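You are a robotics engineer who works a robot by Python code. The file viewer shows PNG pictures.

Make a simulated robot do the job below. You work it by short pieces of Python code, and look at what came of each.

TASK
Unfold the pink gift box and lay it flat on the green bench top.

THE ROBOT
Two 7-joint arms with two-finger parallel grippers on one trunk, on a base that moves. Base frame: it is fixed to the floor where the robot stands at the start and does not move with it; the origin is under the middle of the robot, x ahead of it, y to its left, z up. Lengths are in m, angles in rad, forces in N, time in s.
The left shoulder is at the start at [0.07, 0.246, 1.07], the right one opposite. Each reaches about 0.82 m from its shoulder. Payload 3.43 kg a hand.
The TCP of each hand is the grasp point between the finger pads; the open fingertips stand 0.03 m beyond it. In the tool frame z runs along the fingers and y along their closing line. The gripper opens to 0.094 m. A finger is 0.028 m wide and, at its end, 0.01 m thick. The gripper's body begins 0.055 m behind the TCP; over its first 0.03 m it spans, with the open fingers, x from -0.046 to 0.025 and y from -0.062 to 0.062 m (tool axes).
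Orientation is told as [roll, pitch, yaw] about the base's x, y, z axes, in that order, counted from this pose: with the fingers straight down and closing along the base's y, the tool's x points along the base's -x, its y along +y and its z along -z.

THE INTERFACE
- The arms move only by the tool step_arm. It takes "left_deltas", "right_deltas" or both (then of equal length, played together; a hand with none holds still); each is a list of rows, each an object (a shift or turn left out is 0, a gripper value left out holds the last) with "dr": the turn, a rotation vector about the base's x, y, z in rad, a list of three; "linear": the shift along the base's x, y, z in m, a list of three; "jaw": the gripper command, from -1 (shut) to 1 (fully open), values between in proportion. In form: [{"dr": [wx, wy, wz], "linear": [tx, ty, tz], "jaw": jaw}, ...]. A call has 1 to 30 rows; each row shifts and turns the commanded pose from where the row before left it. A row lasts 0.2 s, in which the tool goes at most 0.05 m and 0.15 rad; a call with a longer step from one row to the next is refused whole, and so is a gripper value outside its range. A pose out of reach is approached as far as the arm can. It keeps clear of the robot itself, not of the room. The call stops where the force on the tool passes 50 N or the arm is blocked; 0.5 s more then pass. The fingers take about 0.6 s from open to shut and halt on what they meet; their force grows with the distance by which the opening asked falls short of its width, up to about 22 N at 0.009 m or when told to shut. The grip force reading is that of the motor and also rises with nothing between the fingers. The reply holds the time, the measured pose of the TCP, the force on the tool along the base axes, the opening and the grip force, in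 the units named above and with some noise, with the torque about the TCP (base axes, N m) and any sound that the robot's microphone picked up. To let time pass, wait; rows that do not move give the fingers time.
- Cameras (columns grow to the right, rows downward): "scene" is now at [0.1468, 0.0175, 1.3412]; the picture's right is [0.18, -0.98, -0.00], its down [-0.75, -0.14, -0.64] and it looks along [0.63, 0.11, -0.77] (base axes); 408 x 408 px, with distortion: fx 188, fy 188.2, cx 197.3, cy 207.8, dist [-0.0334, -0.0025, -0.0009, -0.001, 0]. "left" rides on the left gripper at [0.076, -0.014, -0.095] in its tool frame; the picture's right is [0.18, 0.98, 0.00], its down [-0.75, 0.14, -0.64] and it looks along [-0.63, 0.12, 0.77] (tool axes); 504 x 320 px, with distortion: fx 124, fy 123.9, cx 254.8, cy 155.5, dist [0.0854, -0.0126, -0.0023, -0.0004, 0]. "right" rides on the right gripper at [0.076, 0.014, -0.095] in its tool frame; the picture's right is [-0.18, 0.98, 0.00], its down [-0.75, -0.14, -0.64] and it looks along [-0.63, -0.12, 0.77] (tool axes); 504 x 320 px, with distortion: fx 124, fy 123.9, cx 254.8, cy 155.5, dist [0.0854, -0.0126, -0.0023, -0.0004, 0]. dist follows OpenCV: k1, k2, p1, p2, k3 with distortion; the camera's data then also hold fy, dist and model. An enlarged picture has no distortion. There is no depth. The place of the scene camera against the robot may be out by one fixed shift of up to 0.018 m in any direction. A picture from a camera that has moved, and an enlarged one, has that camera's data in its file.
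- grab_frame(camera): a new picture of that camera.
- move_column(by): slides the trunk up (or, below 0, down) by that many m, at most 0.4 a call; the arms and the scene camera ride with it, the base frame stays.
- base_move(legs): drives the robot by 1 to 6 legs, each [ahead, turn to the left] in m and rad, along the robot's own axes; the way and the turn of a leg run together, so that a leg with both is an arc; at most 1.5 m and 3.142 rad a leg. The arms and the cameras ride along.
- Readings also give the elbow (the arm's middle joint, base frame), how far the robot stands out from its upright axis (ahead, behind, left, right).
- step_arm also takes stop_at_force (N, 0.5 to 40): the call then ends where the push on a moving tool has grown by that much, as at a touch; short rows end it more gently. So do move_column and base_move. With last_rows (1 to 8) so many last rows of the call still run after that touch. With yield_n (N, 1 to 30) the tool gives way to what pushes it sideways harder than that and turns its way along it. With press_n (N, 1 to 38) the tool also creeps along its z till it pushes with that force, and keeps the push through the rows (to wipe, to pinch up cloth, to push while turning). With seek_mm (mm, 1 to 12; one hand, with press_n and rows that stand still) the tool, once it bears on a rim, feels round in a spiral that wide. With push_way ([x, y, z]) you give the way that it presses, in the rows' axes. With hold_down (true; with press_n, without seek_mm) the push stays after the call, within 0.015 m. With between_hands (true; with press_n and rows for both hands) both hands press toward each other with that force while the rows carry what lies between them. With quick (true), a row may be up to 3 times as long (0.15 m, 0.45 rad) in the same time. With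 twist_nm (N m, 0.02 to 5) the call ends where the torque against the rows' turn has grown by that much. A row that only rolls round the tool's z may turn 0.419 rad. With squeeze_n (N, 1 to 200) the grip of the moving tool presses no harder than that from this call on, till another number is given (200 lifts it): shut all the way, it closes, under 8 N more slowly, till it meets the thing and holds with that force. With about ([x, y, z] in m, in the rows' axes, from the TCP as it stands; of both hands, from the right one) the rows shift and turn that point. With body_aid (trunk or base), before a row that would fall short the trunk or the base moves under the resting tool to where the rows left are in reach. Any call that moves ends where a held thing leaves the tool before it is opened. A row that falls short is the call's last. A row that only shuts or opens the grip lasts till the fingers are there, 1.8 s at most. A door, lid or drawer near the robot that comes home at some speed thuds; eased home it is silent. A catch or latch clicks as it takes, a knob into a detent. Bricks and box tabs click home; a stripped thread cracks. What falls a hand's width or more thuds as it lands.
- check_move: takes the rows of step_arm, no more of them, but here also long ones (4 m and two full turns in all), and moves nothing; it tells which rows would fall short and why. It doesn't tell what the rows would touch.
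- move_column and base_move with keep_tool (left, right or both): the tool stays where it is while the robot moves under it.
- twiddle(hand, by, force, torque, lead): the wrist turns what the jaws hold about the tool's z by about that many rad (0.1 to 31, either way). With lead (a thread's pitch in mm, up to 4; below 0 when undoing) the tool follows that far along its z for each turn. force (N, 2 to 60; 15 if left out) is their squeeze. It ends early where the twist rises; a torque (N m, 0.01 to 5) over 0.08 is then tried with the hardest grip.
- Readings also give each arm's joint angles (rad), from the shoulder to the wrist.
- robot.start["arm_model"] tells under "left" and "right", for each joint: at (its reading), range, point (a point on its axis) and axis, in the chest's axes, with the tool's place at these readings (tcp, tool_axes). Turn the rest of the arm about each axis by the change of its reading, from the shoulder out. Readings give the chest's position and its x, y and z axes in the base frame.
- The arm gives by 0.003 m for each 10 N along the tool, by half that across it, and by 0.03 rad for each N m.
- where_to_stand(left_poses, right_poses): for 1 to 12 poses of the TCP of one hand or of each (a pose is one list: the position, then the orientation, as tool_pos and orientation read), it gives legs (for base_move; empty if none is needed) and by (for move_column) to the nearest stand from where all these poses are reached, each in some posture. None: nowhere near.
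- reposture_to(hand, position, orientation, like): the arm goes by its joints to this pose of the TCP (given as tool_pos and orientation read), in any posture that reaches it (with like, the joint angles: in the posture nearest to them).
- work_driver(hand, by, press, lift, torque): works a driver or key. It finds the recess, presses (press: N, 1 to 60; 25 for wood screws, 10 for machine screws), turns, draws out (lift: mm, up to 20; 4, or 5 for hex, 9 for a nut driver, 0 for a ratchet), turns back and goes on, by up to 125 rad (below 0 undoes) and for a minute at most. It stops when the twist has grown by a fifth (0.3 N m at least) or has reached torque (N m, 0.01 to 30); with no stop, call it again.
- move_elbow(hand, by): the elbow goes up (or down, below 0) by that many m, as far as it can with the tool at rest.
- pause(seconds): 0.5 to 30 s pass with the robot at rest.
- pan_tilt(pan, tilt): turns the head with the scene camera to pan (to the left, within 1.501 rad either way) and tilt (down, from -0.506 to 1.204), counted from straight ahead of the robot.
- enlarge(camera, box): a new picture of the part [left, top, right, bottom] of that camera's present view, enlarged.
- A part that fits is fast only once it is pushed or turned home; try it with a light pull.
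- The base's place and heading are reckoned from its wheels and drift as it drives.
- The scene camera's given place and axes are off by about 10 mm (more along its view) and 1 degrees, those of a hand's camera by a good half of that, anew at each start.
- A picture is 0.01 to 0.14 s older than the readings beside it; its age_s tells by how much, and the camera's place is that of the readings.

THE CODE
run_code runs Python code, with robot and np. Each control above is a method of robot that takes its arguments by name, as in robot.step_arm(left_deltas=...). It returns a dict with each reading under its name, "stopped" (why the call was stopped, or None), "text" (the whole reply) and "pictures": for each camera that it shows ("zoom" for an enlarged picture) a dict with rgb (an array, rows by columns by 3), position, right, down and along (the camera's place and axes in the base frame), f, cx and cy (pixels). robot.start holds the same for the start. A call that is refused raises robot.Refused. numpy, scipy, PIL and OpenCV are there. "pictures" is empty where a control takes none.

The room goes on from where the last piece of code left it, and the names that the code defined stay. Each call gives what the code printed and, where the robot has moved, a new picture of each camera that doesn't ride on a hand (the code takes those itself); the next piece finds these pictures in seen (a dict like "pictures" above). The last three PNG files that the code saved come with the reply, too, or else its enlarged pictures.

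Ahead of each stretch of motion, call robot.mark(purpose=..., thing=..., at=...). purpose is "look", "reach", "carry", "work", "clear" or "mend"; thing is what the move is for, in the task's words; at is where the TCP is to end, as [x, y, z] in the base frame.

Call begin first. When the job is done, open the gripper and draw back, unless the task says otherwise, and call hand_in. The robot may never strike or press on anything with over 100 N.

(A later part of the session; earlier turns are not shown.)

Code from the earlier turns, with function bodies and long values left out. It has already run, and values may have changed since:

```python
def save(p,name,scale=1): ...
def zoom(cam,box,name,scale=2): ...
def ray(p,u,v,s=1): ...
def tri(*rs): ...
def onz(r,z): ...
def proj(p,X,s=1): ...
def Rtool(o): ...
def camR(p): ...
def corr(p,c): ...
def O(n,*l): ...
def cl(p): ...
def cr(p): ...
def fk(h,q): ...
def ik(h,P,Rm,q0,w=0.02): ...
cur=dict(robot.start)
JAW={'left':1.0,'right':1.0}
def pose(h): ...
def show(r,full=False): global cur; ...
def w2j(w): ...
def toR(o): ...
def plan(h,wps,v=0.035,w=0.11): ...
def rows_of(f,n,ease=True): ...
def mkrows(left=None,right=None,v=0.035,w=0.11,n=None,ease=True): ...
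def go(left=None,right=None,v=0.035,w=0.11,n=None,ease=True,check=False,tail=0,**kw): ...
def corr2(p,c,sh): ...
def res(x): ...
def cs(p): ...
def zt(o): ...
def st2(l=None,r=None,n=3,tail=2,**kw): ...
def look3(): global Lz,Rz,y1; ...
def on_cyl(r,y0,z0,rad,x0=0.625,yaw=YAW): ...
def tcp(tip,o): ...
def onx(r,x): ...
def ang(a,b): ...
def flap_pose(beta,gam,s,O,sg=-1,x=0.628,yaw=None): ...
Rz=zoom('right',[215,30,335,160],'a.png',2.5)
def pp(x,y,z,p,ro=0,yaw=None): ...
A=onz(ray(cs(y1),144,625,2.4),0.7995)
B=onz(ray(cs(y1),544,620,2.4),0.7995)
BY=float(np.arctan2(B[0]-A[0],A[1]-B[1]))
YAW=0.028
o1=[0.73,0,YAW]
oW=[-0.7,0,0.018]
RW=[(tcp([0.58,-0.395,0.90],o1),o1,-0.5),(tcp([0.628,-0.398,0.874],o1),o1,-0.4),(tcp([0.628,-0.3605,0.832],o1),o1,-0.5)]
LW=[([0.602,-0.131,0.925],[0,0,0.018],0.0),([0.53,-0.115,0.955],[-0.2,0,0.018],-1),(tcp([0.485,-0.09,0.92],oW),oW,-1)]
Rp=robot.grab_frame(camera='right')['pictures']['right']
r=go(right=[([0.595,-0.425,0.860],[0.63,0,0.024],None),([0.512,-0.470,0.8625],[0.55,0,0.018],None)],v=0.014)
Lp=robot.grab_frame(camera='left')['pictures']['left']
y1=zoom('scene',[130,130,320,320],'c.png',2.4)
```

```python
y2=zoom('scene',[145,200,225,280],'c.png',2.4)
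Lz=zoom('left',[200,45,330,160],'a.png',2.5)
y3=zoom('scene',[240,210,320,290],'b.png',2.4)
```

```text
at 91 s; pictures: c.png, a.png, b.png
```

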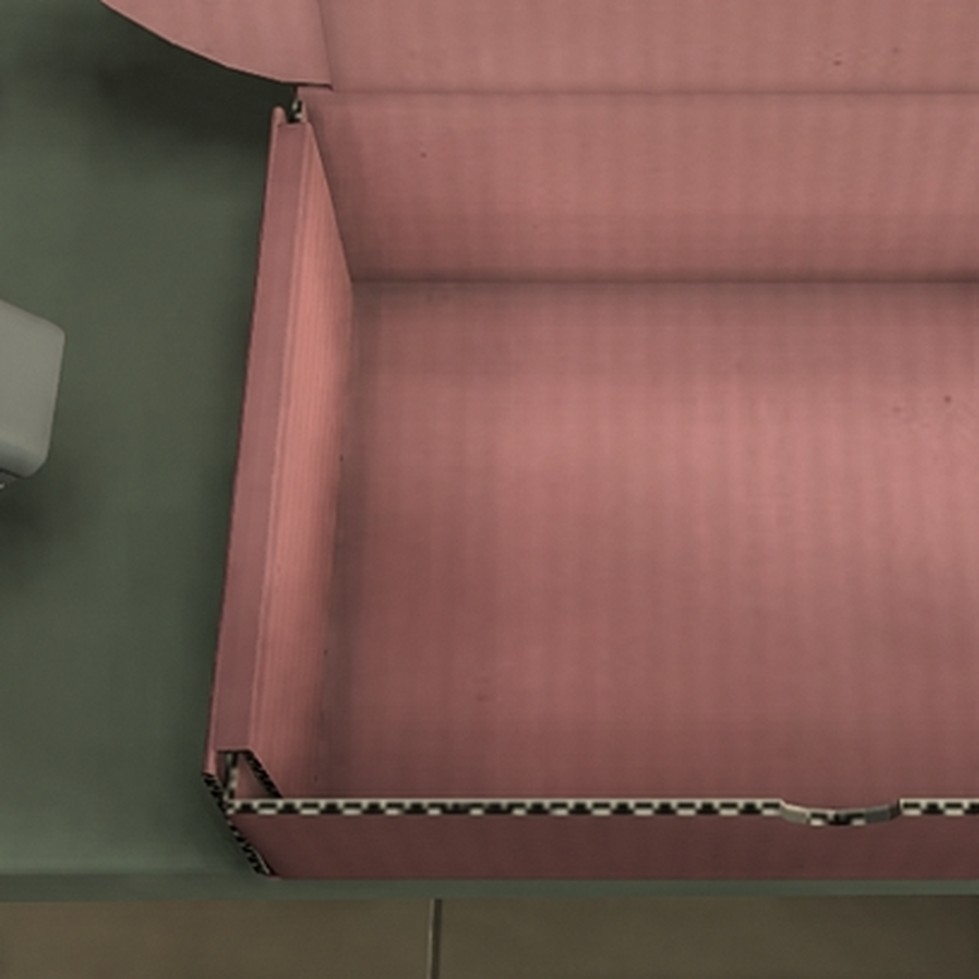

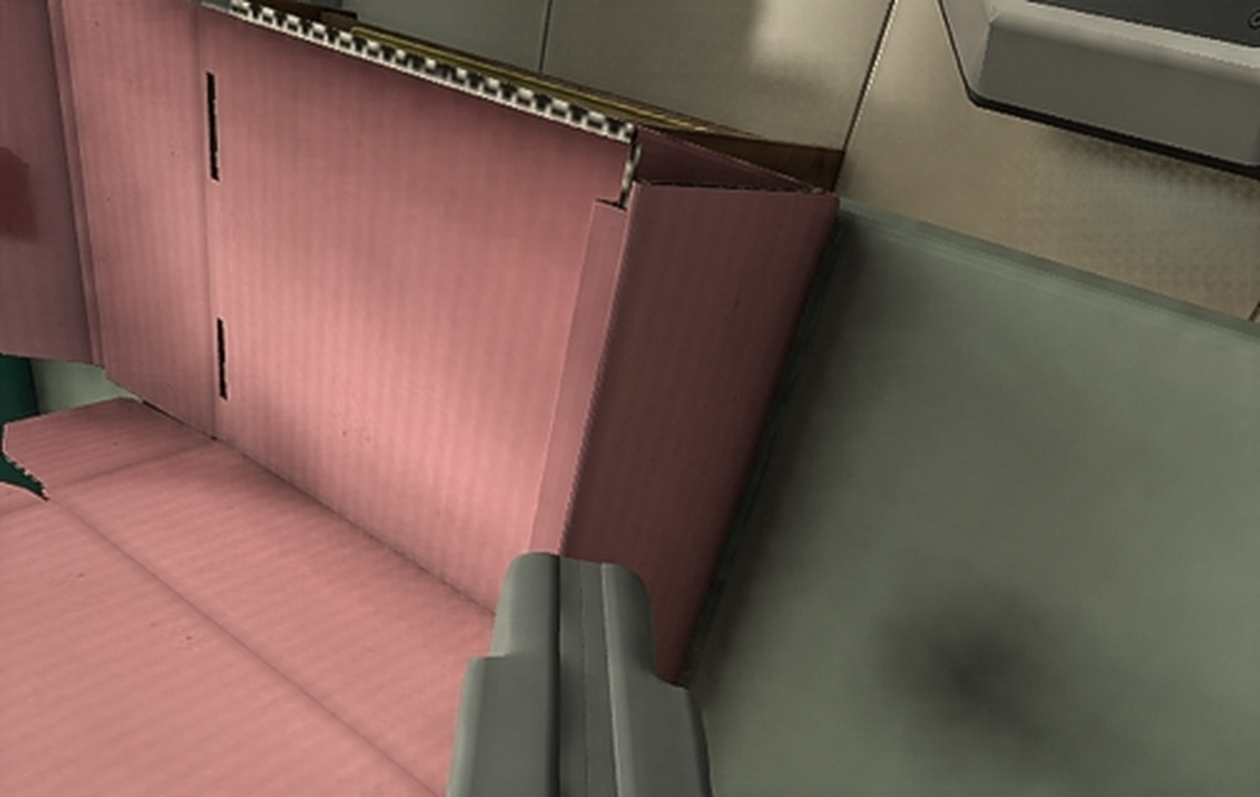

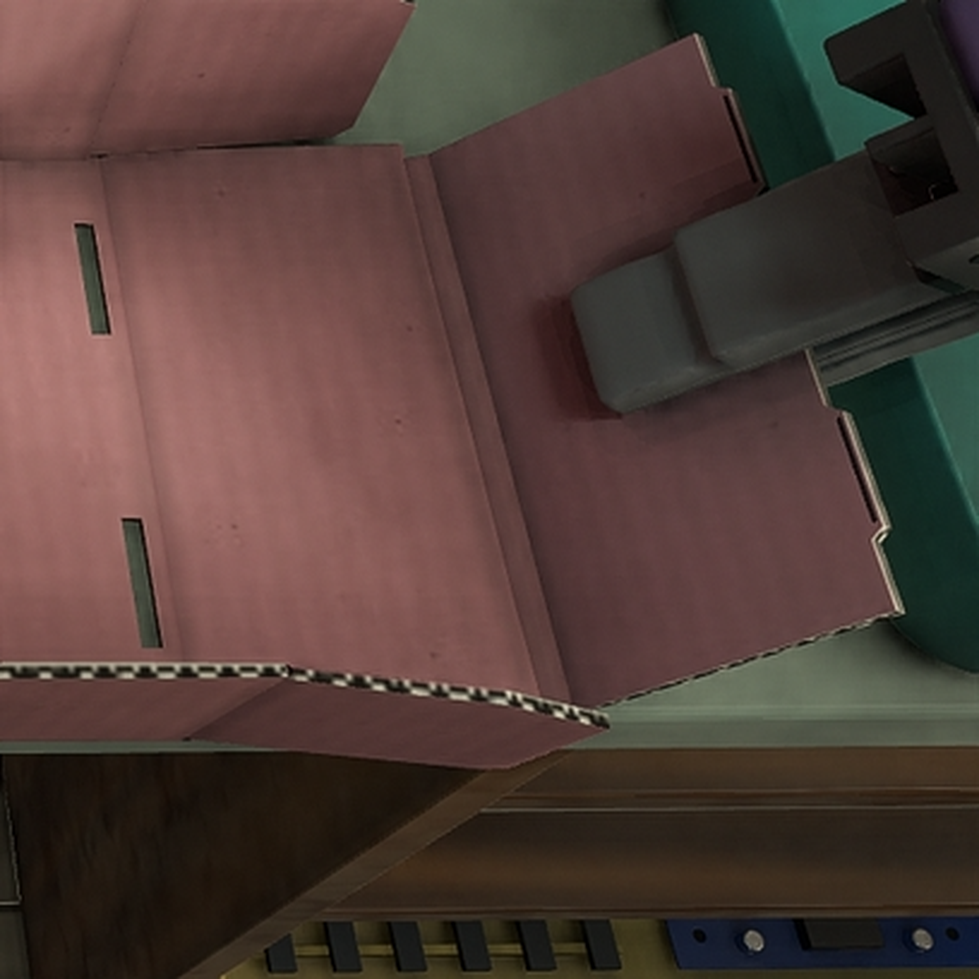

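```python
F1,e=tri(ray(cs(y2),203,773,2.4),ray(cl(Lz),637,184,2.5)); print(F1,e)
print(tri(ray(cs(y2),249,750,2.4),ray(cl(Lz),596,199,2.5)))
a=onz(ray(cs(y2),203,773,2.4),0.8725); b=onz(ray(cs(y2),274,110,2.4),0.8725); print(a,b)
a2=onz(ray(cl(Lz),637,184,2.5),0.8725); b2=onz(ray(cl(Lz),562,550,2.5),0.8725); print(a2,b2)
print('FBL',tri(ray(cs(y2),268,876,2.4),ray(cl(Lz),837,195,2.5)),'FBR',onz(ray(cs(y3),188,739,2.4),0.7995))
```

```text
[ 0.4318 -0.1231  0.8792] [0.0009, 0.0009]
(array([ 0.4362, -0.1309,  0.8785]), [0.0007, 0.0007])
[ 0.4329 -0.1216  0.8725] [ 0.5802 -0.1199  0.8725]
[ 0.4338 -0.1279  0.8725] [ 0.5004 -0.1263  0.8725]
FBL (array([ 0.433 , -0.1244,  0.8027]), [0.0009, 0.0009]) FBR [ 0.4354 -0.3549  0.7995]
at 91 s; pictures: none, as the robot has not moved
```

```python
YAW=0.012
oB=[-1.05,0,YAW]; XW=0.497
pB=np.array([XW,-0.123+0.0278,0.8885])
robot.mark(purpose='reach',thing='left side wall of the pink gift box',at=[float(a) for a in pB])
W=[(pB-0.009*zt(oB),oB,None)]
go(left=W,check=True)
r=go(left=W,v=0.02)
Lz=zoom('left',[190,50,320,180],'a.png',2.5)
y2=zoom('scene',[130,200,210,280],'c.png',2.4)
```

```text
every row is in reach
t 92.7 stopped None
  left [0.4997, -0.0896, 0.8933] [-1.05, 0.004, 0.004] F [0.2, 0.1, 0.7] T [0.01, -0.03, 0.0] w 0.0 17.4
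  right [0.5108, -0.4699, 0.8621] [0.551, -0.002, 0.02] F [0.2, -0.3, -0.2] T [0.03, 0.04, 0.0] w 0.0067 22.5
  | left joints allow a turn about the tool's z of: [3.491, -3.84]
at 93 s; pictures: scene, a.png, c.png
```

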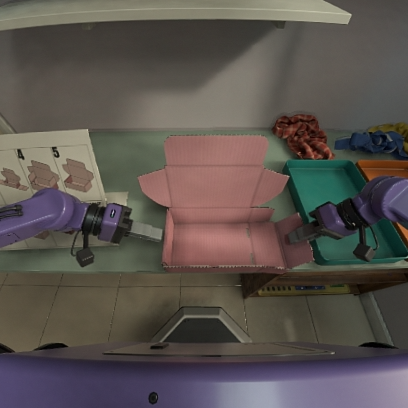

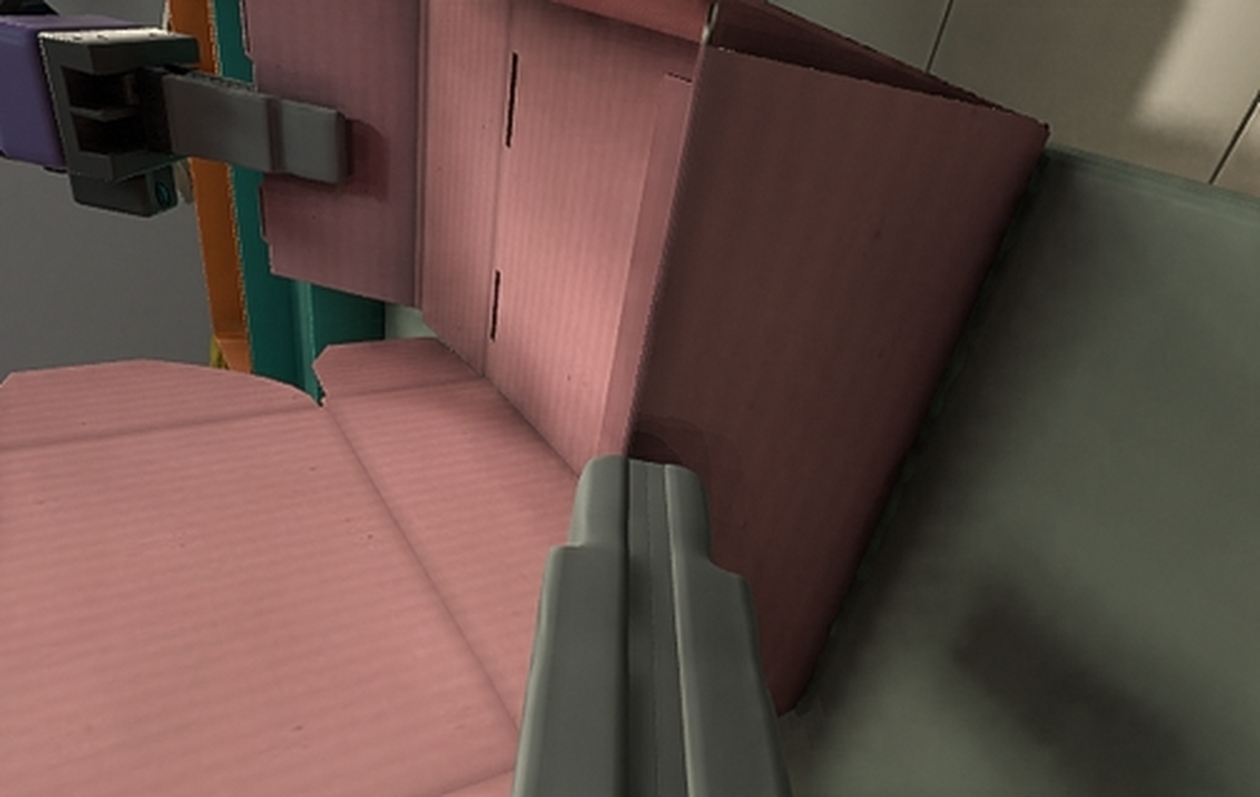

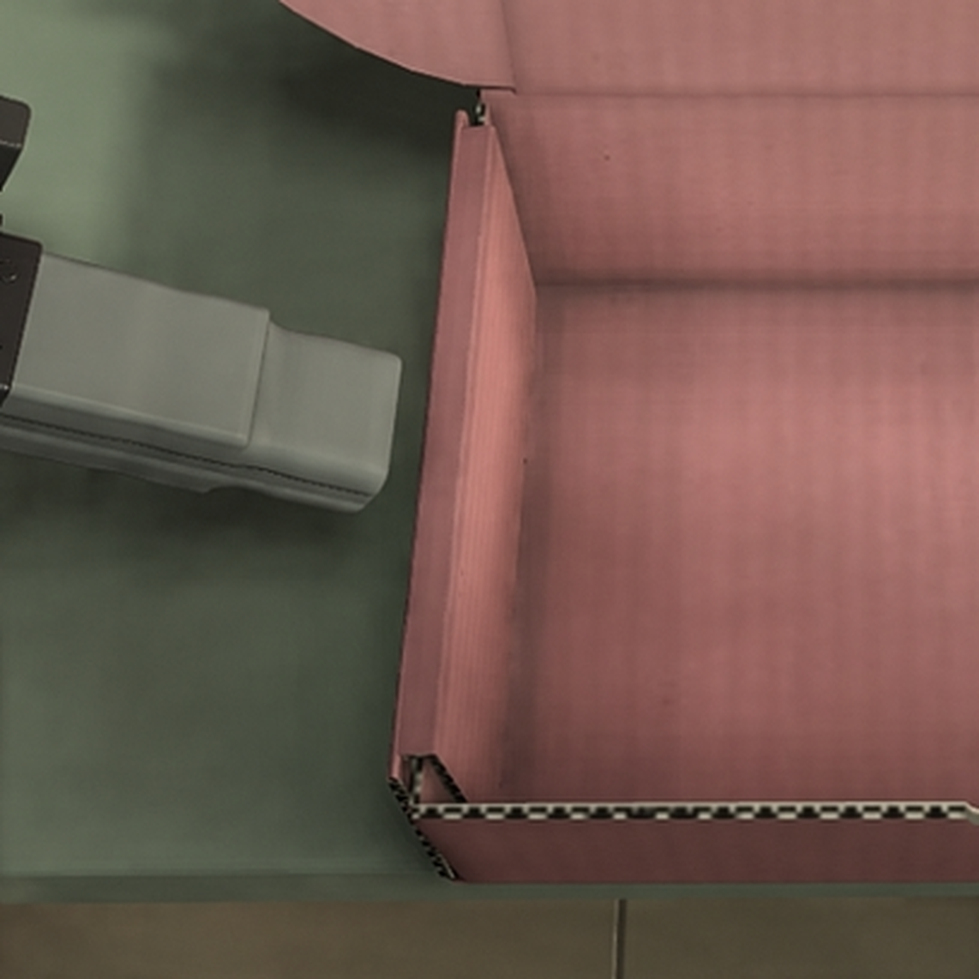

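```python
d=zt(oB)*0.002
r=robot.step_arm(left_deltas=[{'linear':[0,float(d[1]),float(d[2])]}]*7,stop_at_force=2.5); show(r)
yo=cur['left_tool_pos'][1]-0.0278
print('outer face',yo)
oI=[0.785,0,YAW]
pI=np.array([XW+0.002,yo-0.0098-0.0262-0.009,0.8765])
robot.mark(purpose='reach',thing='left inner wall of the pink gift box',at=[float(a) for a in pI])
P,R=pose('right')
r=robot.step_arm(right_deltas=[{'jaw':-0.55}]); JAW['right']=-0.55
W=[(P-0.052*R[:,2],None,-0.55),([0.505,-0.43,0.935],[0.65,0,YAW],-1),([0.50,-0.27,0.915],oI,-1),(pI,oI,-1)]
go(right=W,check=True,v=0.03)
r=go(right=W,v=0.03)
def look3L():
    global Lz,Rz,y2
    Lz=zoom('left',[190,50,320,180],'a.png',2.5)
    Rz=zoom('right',[190,50,320,180],'b.png',2.5)
    y2=zoom('scene',[135,200,215,280],'c.png',2.4)
look3L()
```

```text
t 94.3 stopped stopped in row 6 (left hand): the force on the tool changed by as much as was asked; the commanded pose now lies on the row's line, as far along as the tool got
  left [0.4977, -0.0945, 0.8886] [-1.046, 0.003, 0.005] F [-0.2, -0.5, 0.8] T [0.0, -0.02, 0.03] w 0.0 17.4
  right [0.5107, -0.47, 0.8622] [0.547, -0.001, 0.018] F [0.8, -0.8, 0.5] T [0.03, 0.03, -0.03] w 0.0067 22.3
  | left joints allow a turn about the tool's z of: [3.491, -3.84]
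  | stopped in row 6 (left hand): the force on the tool changed by as much as was asked; the commanded pose now lies on the row's line, as far along as the tool got
outer face -0.12229999999999999
every row is in reach
t 98.3 stopped None
  left [0.4978, -0.0946, 0.8886] [-1.046, 0.003, 0.005] F [0.5, -0.9, -0.4] T [-0.04, 0.02, -0.04] w 0.0 17.6
  right [0.4983, -0.1666, 0.8755] [0.784, -0.004, 0.016] F [-0.1, -0.1, 0.6] T [0.01, 0.03, 0.0] w 0.0003 17.1
  | right joints allow a turn about the tool's z of: [3.84, -4.712]
at 98 s; pictures: scene, a.png, b.png, c.png
```

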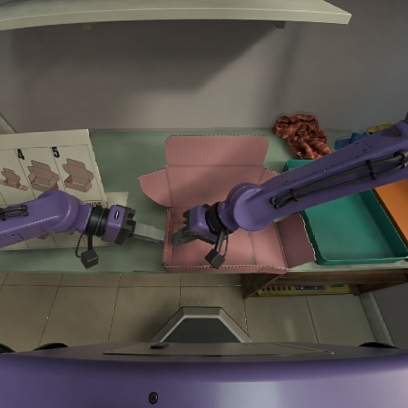

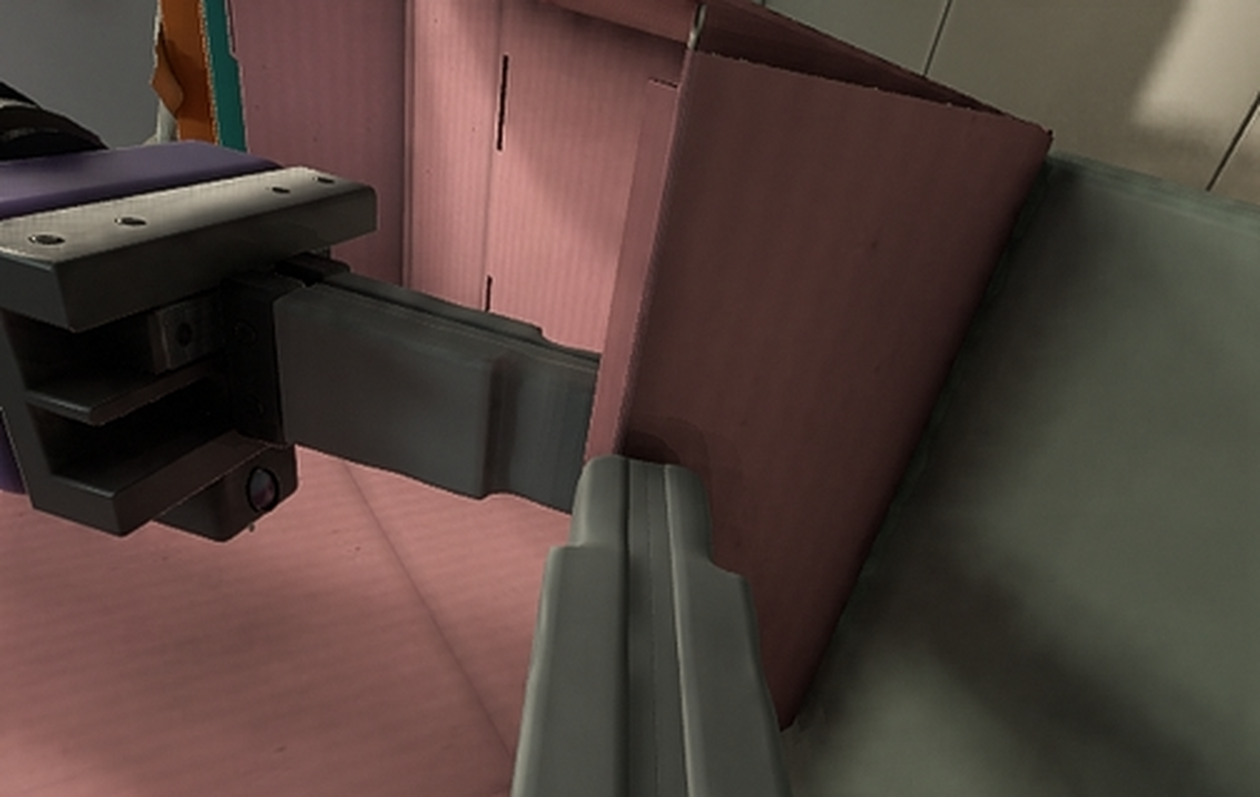

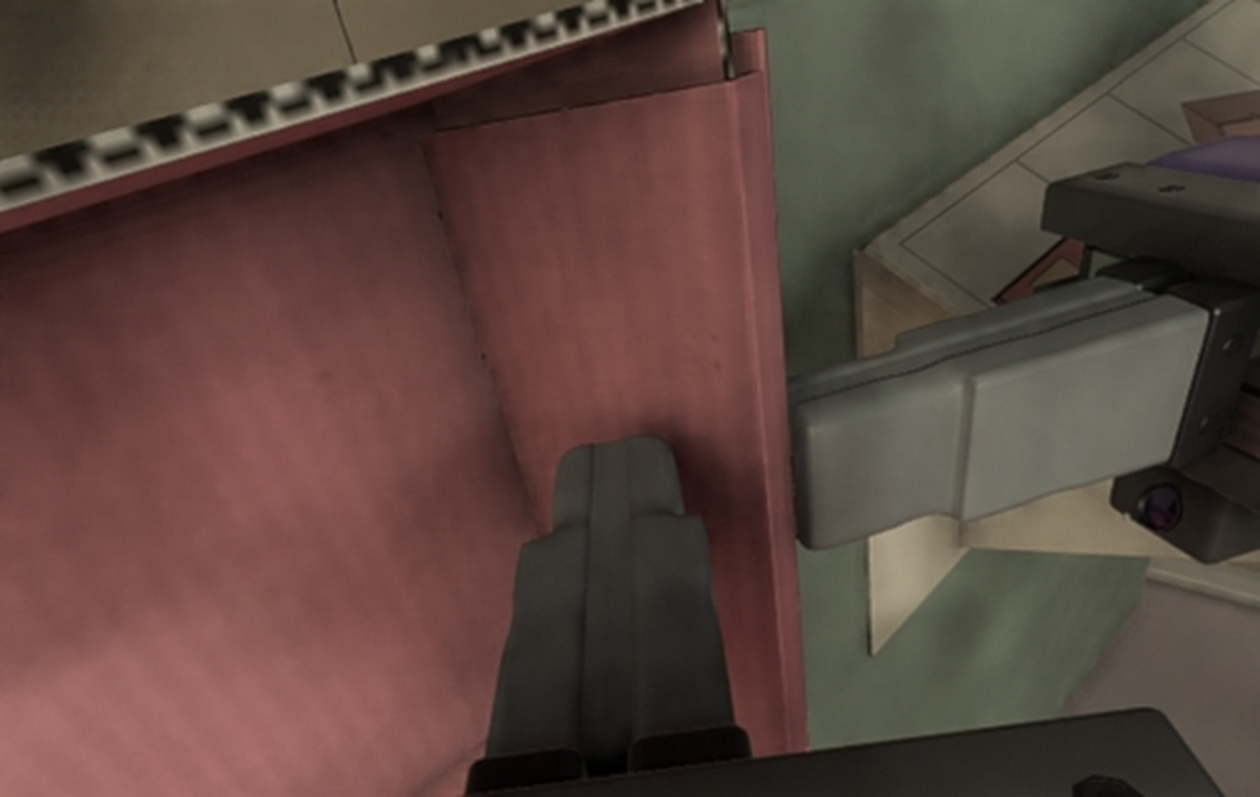

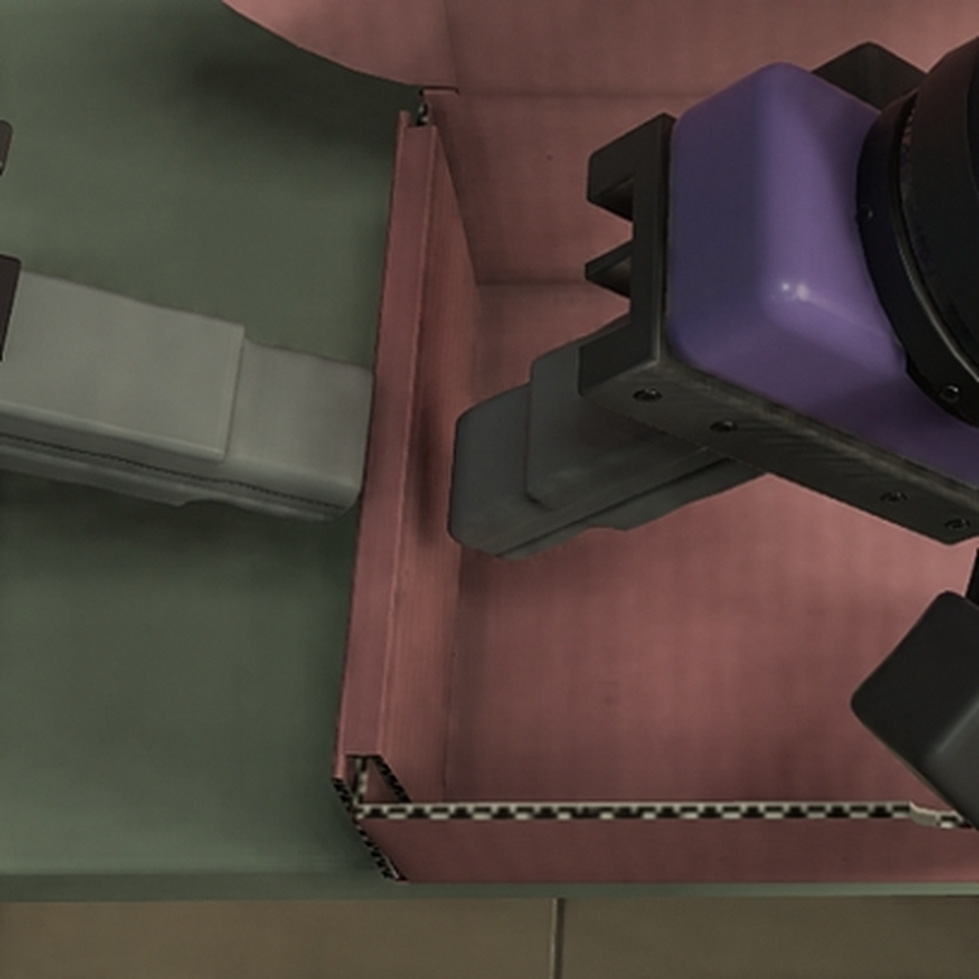

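```python
robot.mark(purpose='work',thing='left inner wall of the pink gift box',at=[0.498,-0.154,0.879])
L_=lambda *a:{'linear':[float(x) for x in a]}
q=robot.step_arm(right_deltas=[L_(0,0.004,0),L_(0,0.004,0),L_(0,0.002,0),L_(0,0.002,0),L_(0,0.002,0.001),L_(0,0.002,0.001),L_(0,0.002,0.002),L_(0,0.0015,0.002),{}],
                 left_deltas=[{},{},{},L_(0,-0.002,-0.0015),L_(0,-0.002,-0.0015),L_(0,-0.002,-0.0015),L_(0,-0.002,-0.0015),L_(0,-0.0015,-0.0015),{}]); show(q)
look3L()
```

```text
t 100.5 stopped None
  left [0.4994, -0.0951, 0.8867] [-1.064, 0.001, 0.006] F [-3.8, 29.7, 21.0] T [-0.25, 0.12, -0.15] w 0.0 16.9
  right [0.4994, -0.155, 0.8772] [0.751, 0.0, 0.013] F [2.1, -27.1, -12.2] T [-0.76, -0.09, -0.06] w 0.0003 17.3
  | left joints allow a turn about the tool's z of: [3.491, -3.84]
  | right joints allow a turn about the tool's z of: [3.84, -4.712]
at 100 s; pictures: scene, a.png, b.png, c.png
```

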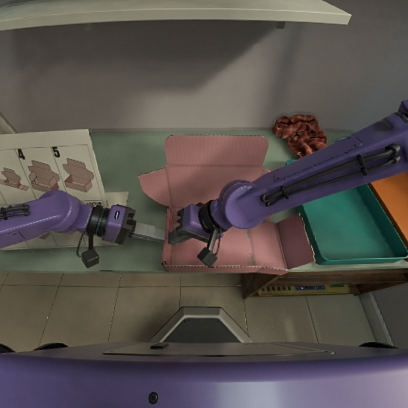

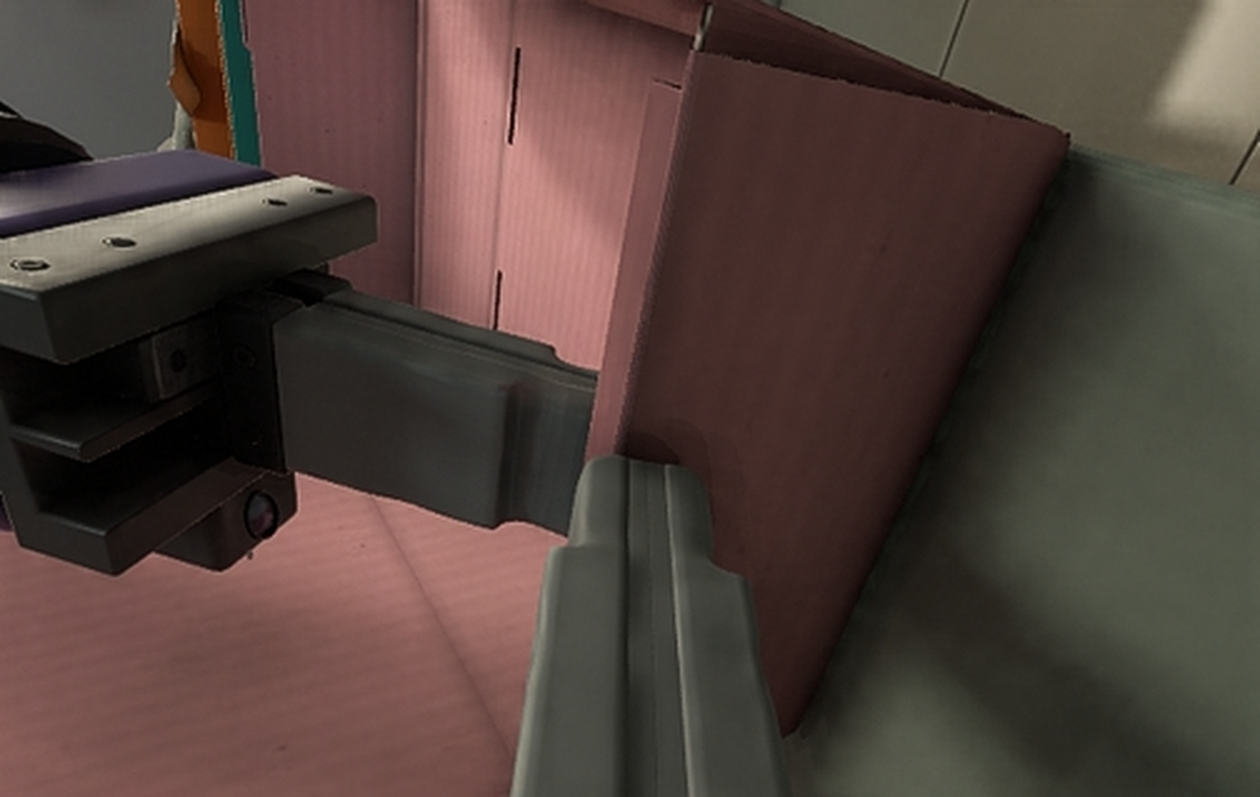

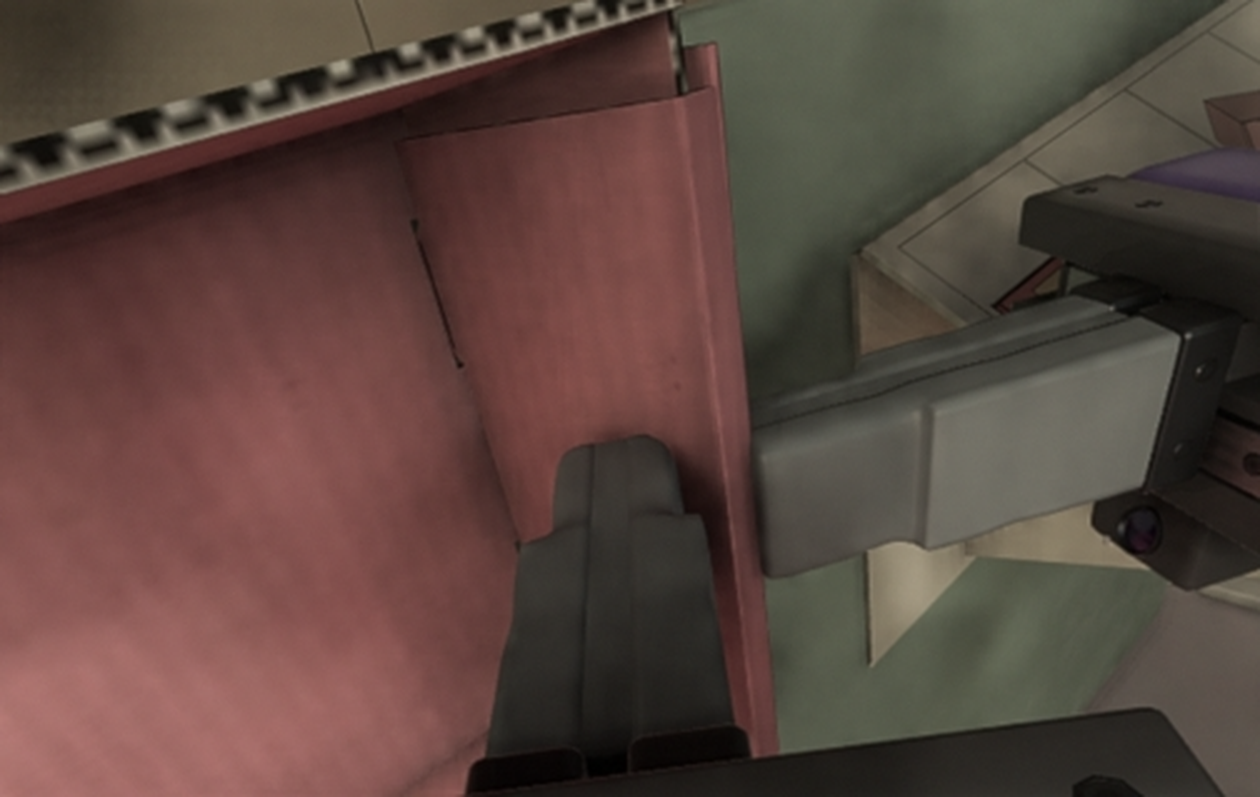

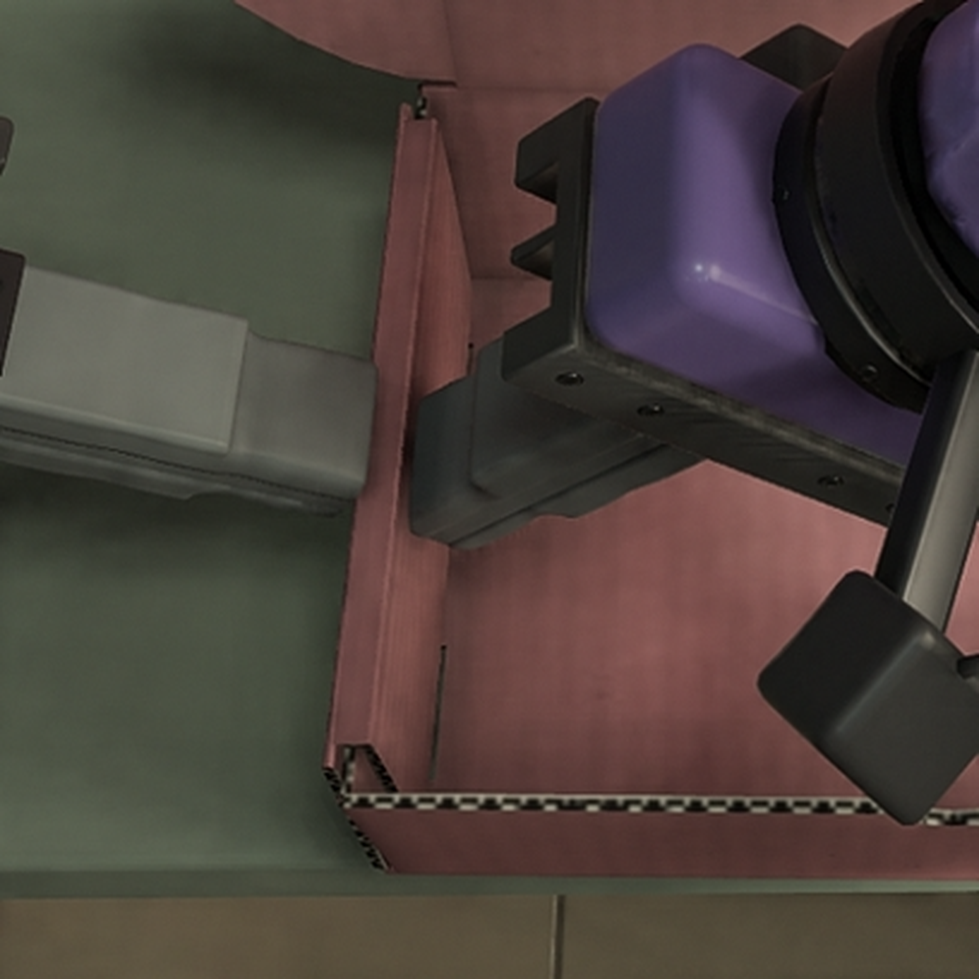

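```python
q=st2([0,-0.002,-0.002],[0,0.0035,0.006],n=4,tail=1)
look3L()
```

```text
t 101.7 stopped None
  left [0.5006, -0.0961, 0.8857] [-1.068, 0.003, 0.002] F [-5.1, 38.1, 29.6] T [-0.37, -0.08, -0.1] w 0.0 17.5
  right [0.5003, -0.156, 0.8815] [0.74, 0.0, 0.011] F [5.1, -36.7, -17.0] T [-1.07, -0.13, -0.11] w 0.0003 16.9
  | left joints allow a turn about the tool's z of: [3.491, -3.84]
  | right joints allow a turn about the tool's z of: [3.665, -4.712]
at 102 s; pictures: scene, a.png, b.png, c.png
```

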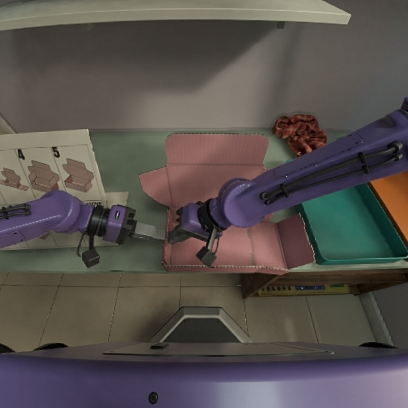

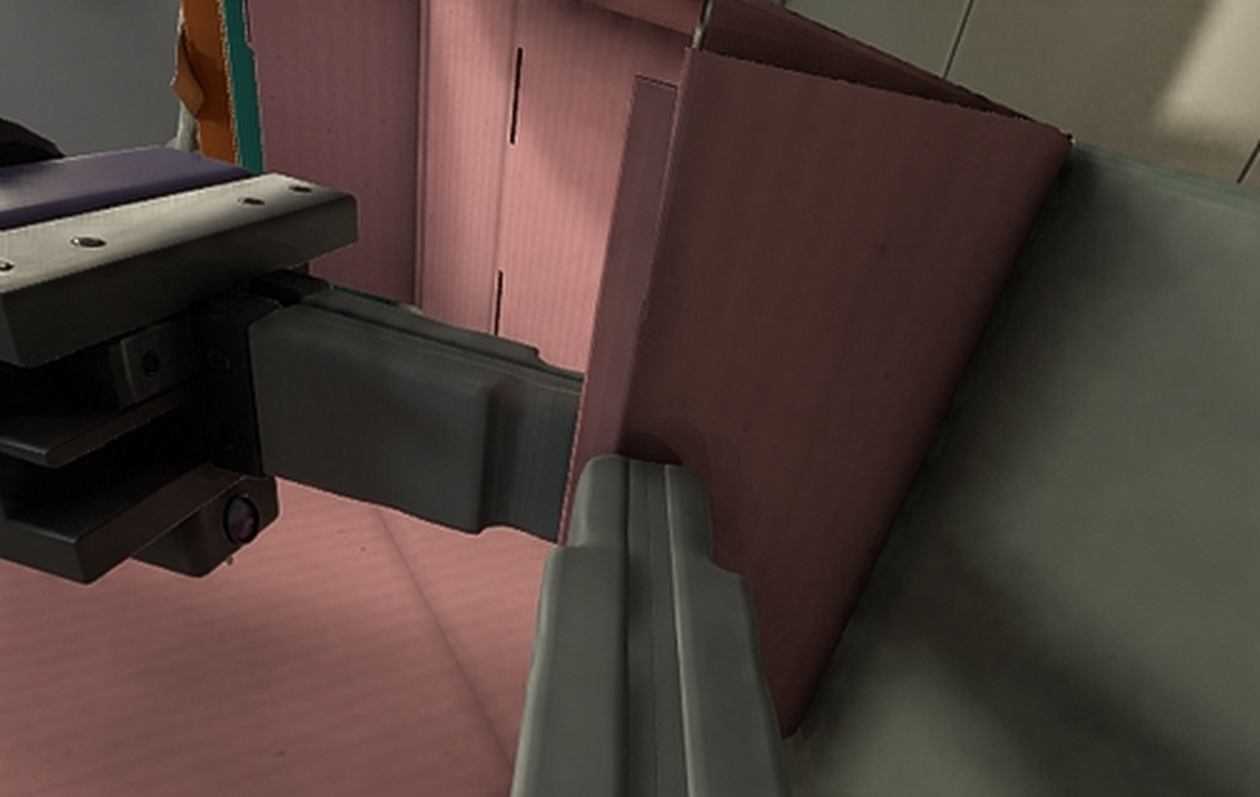

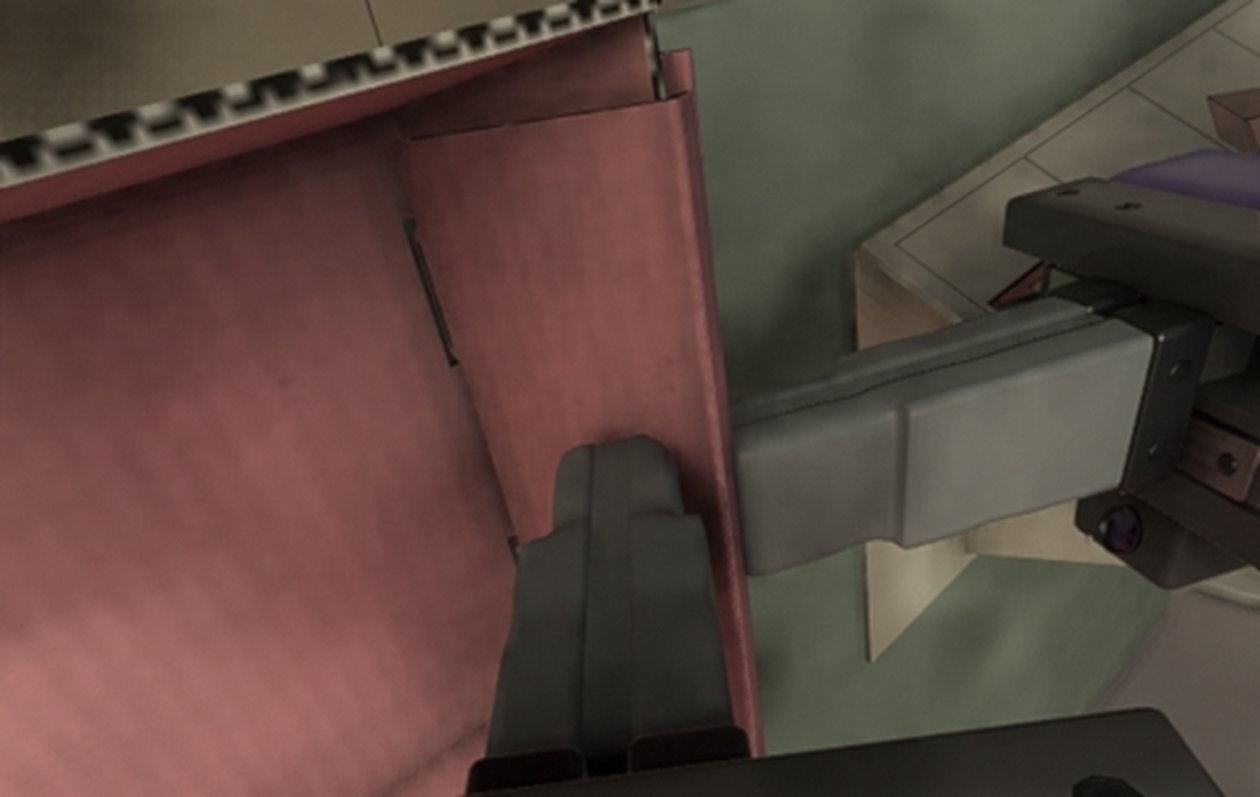

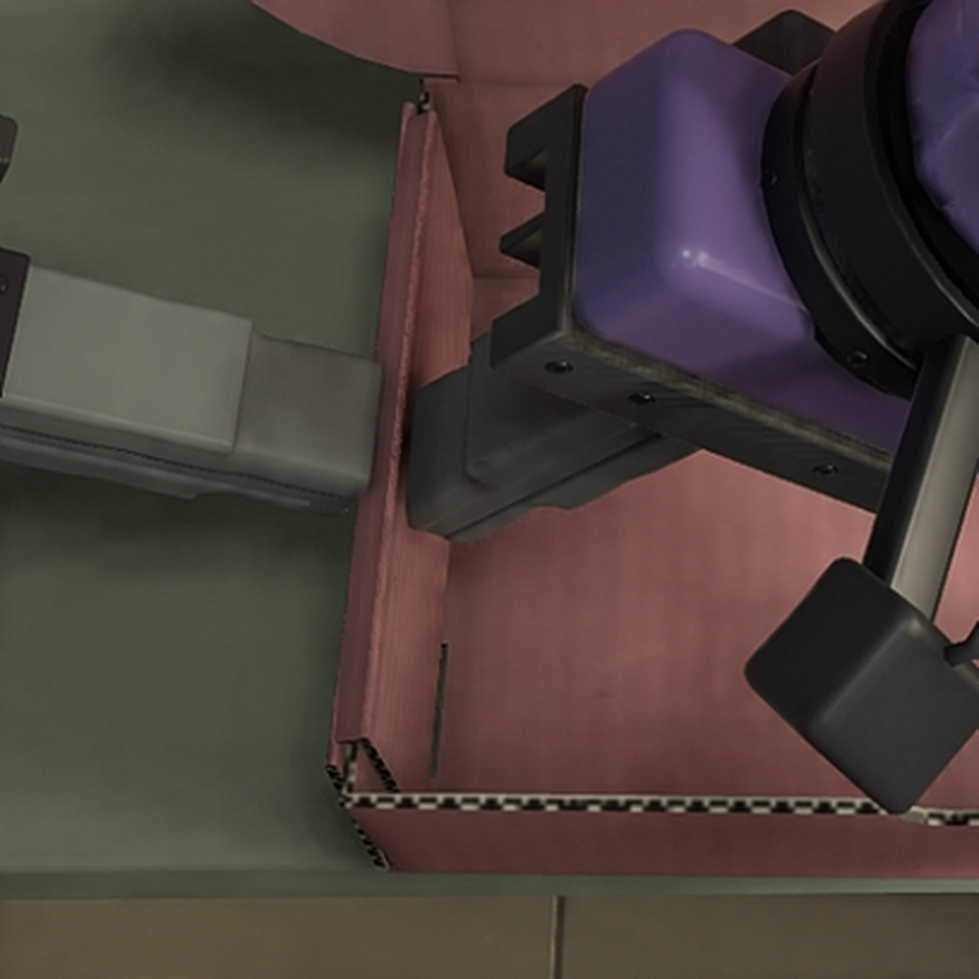

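```python
q=robot.step_arm(right_deltas=[L_(0,-0.003,0)]*3+[L_(0,-0.005,0),L_(0,-0.010,0),L_(0,-0.010,0)],
                 left_deltas=[L_(0,0.003,0.0018)]*3+[L_(0,0.001,0.0015),{},{}]); show(q)
look3L()
```

```text
t 103.3 stopped None
  left [0.4973, -0.095, 0.8866] [-1.056, 0.001, 0.01] F [-0.7, 0.6, 2.7] T [-0.05, -0.04, 0.01] w 0.0 17.1
  right [0.497, -0.1769, 0.8867] [0.786, -0.005, 0.011] F [-0.6, 0.3, 0.9] T [0.0, 0.01, 0.02] w 0.0003 17.4
  | left joints allow a turn about the tool's z of: [3.491, -3.84]
  | right joints allow a turn about the tool's z of: [3.84, -4.712]
at 103 s; pictures: scene, a.png, b.png, c.png
```

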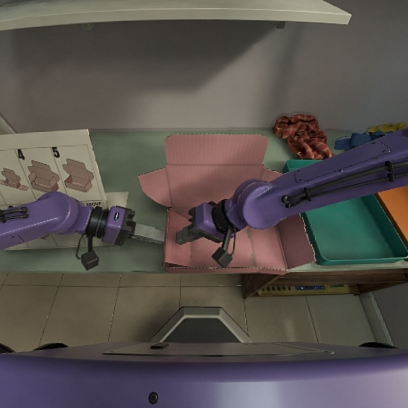

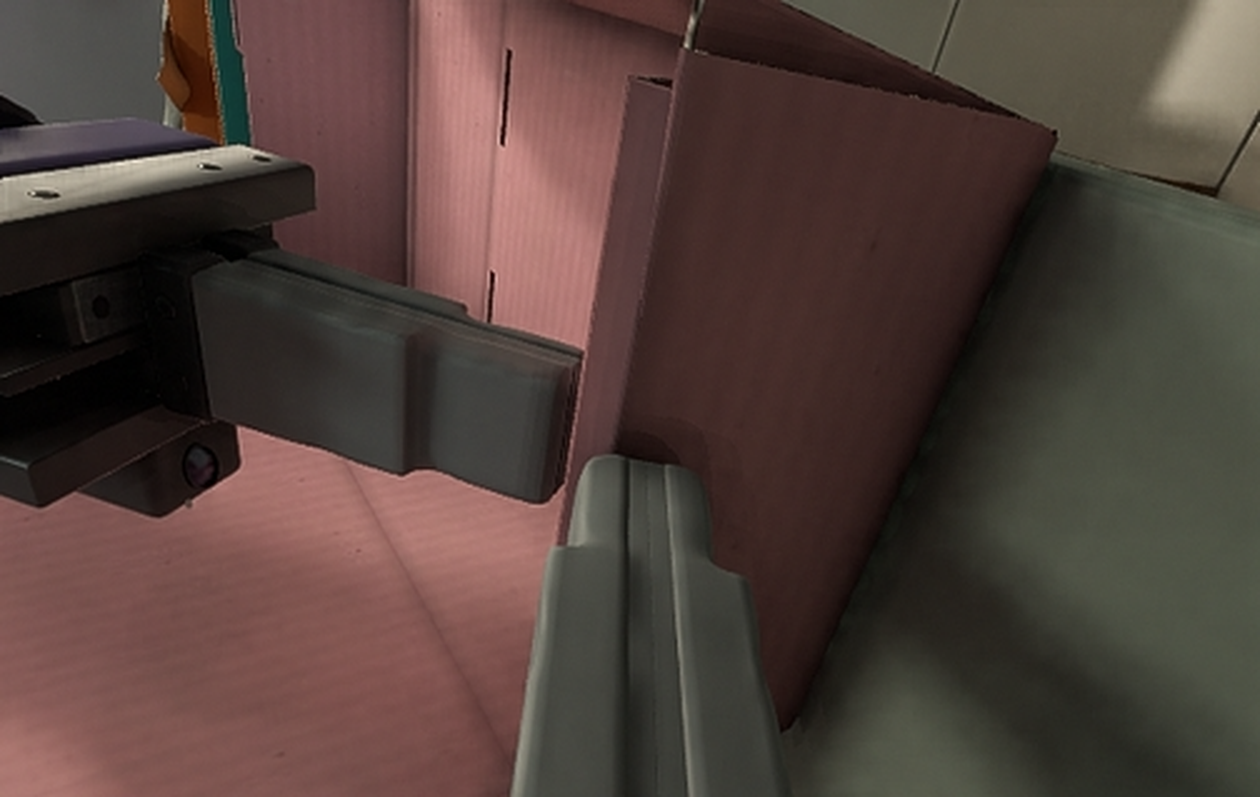

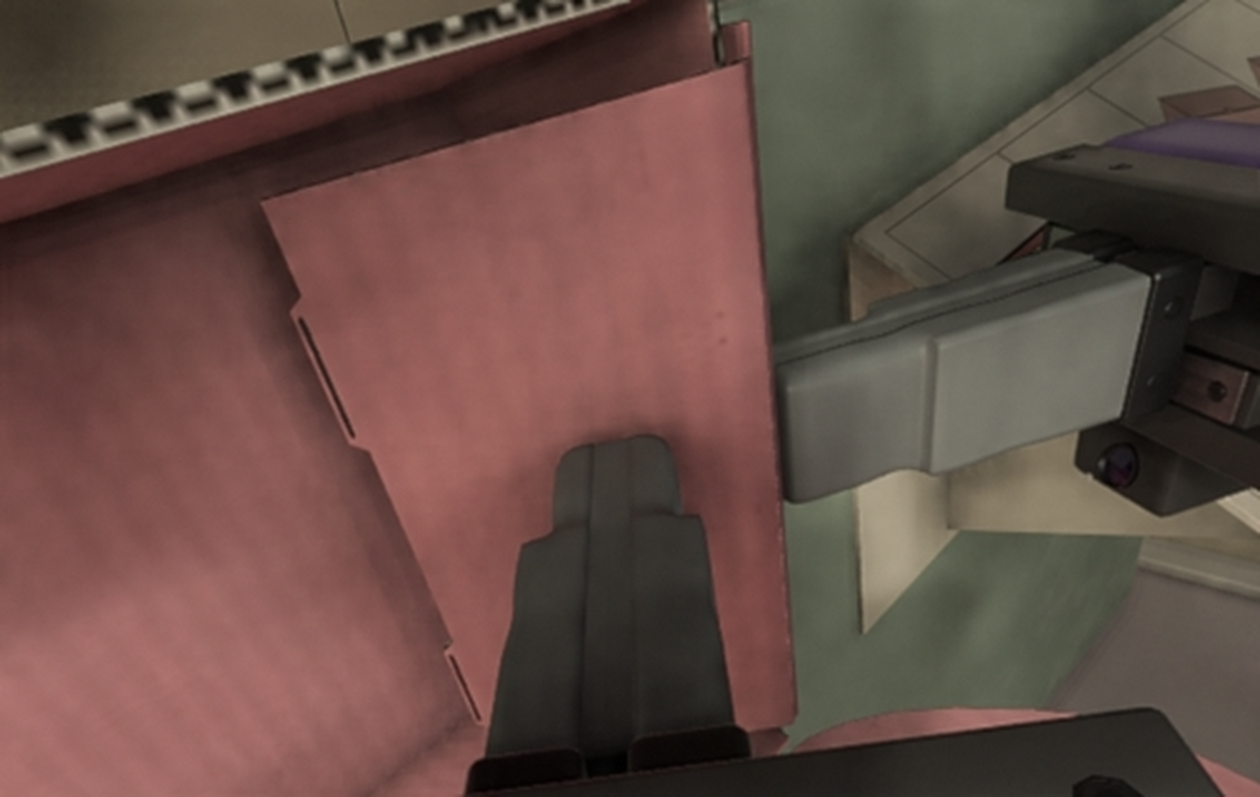

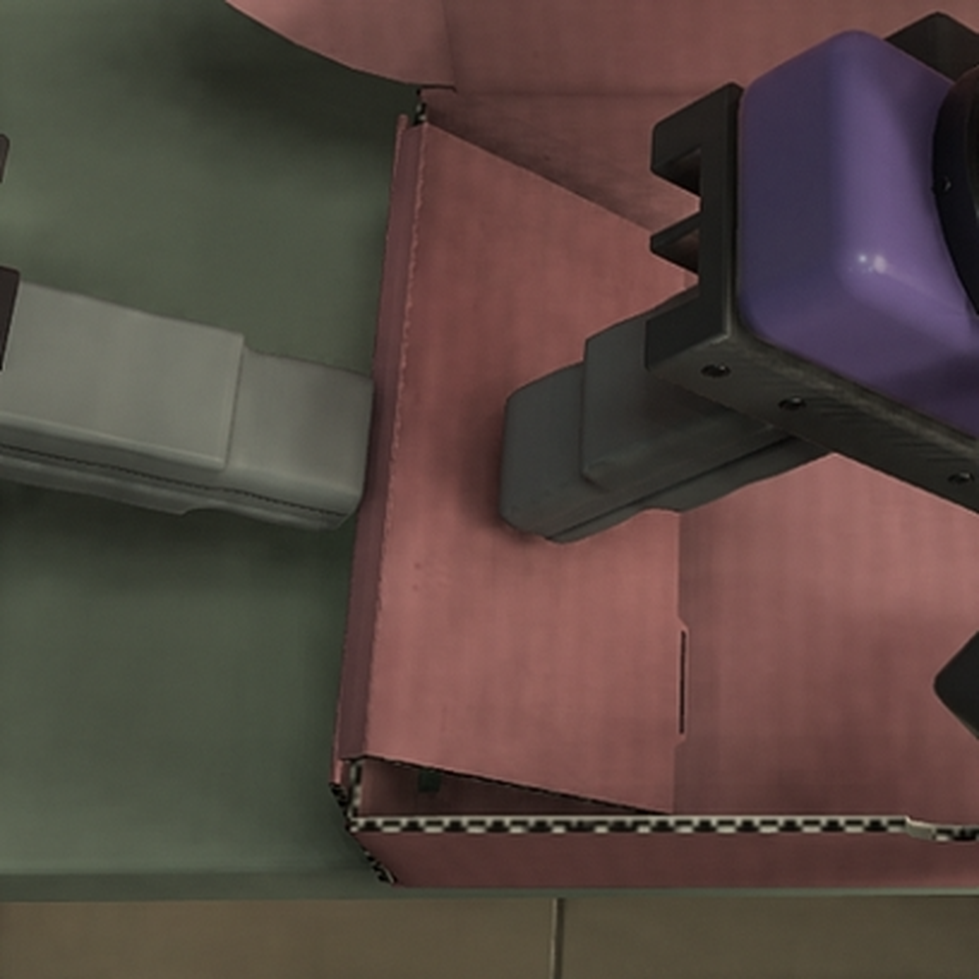

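```python
E,e=tri(ray(cs(y2),679,618,2.4),ray(cr(Rz),370,452,2.5)); print(E,e, tri(ray(cs(y2),673,813,2.4),ray(cr(Rz),262,202,2.5)))
print(on_cyl(ray(cs(y2),679,560,2.4),-0.1305,0.875,0.069,x0=0.5,yaw=0.0))
```

```text
[ 0.4821 -0.1841  0.8245] [0.0006, 0.0006] (array([ 0.4393, -0.1843,  0.8246]), [0.0003, 0.0003])
[array([ 0.4589, -0.1876,  0.9138]), array([ 0.4919, -0.1839,  0.8313])]
at 103 s; pictures: none, as the robot has not moved
```

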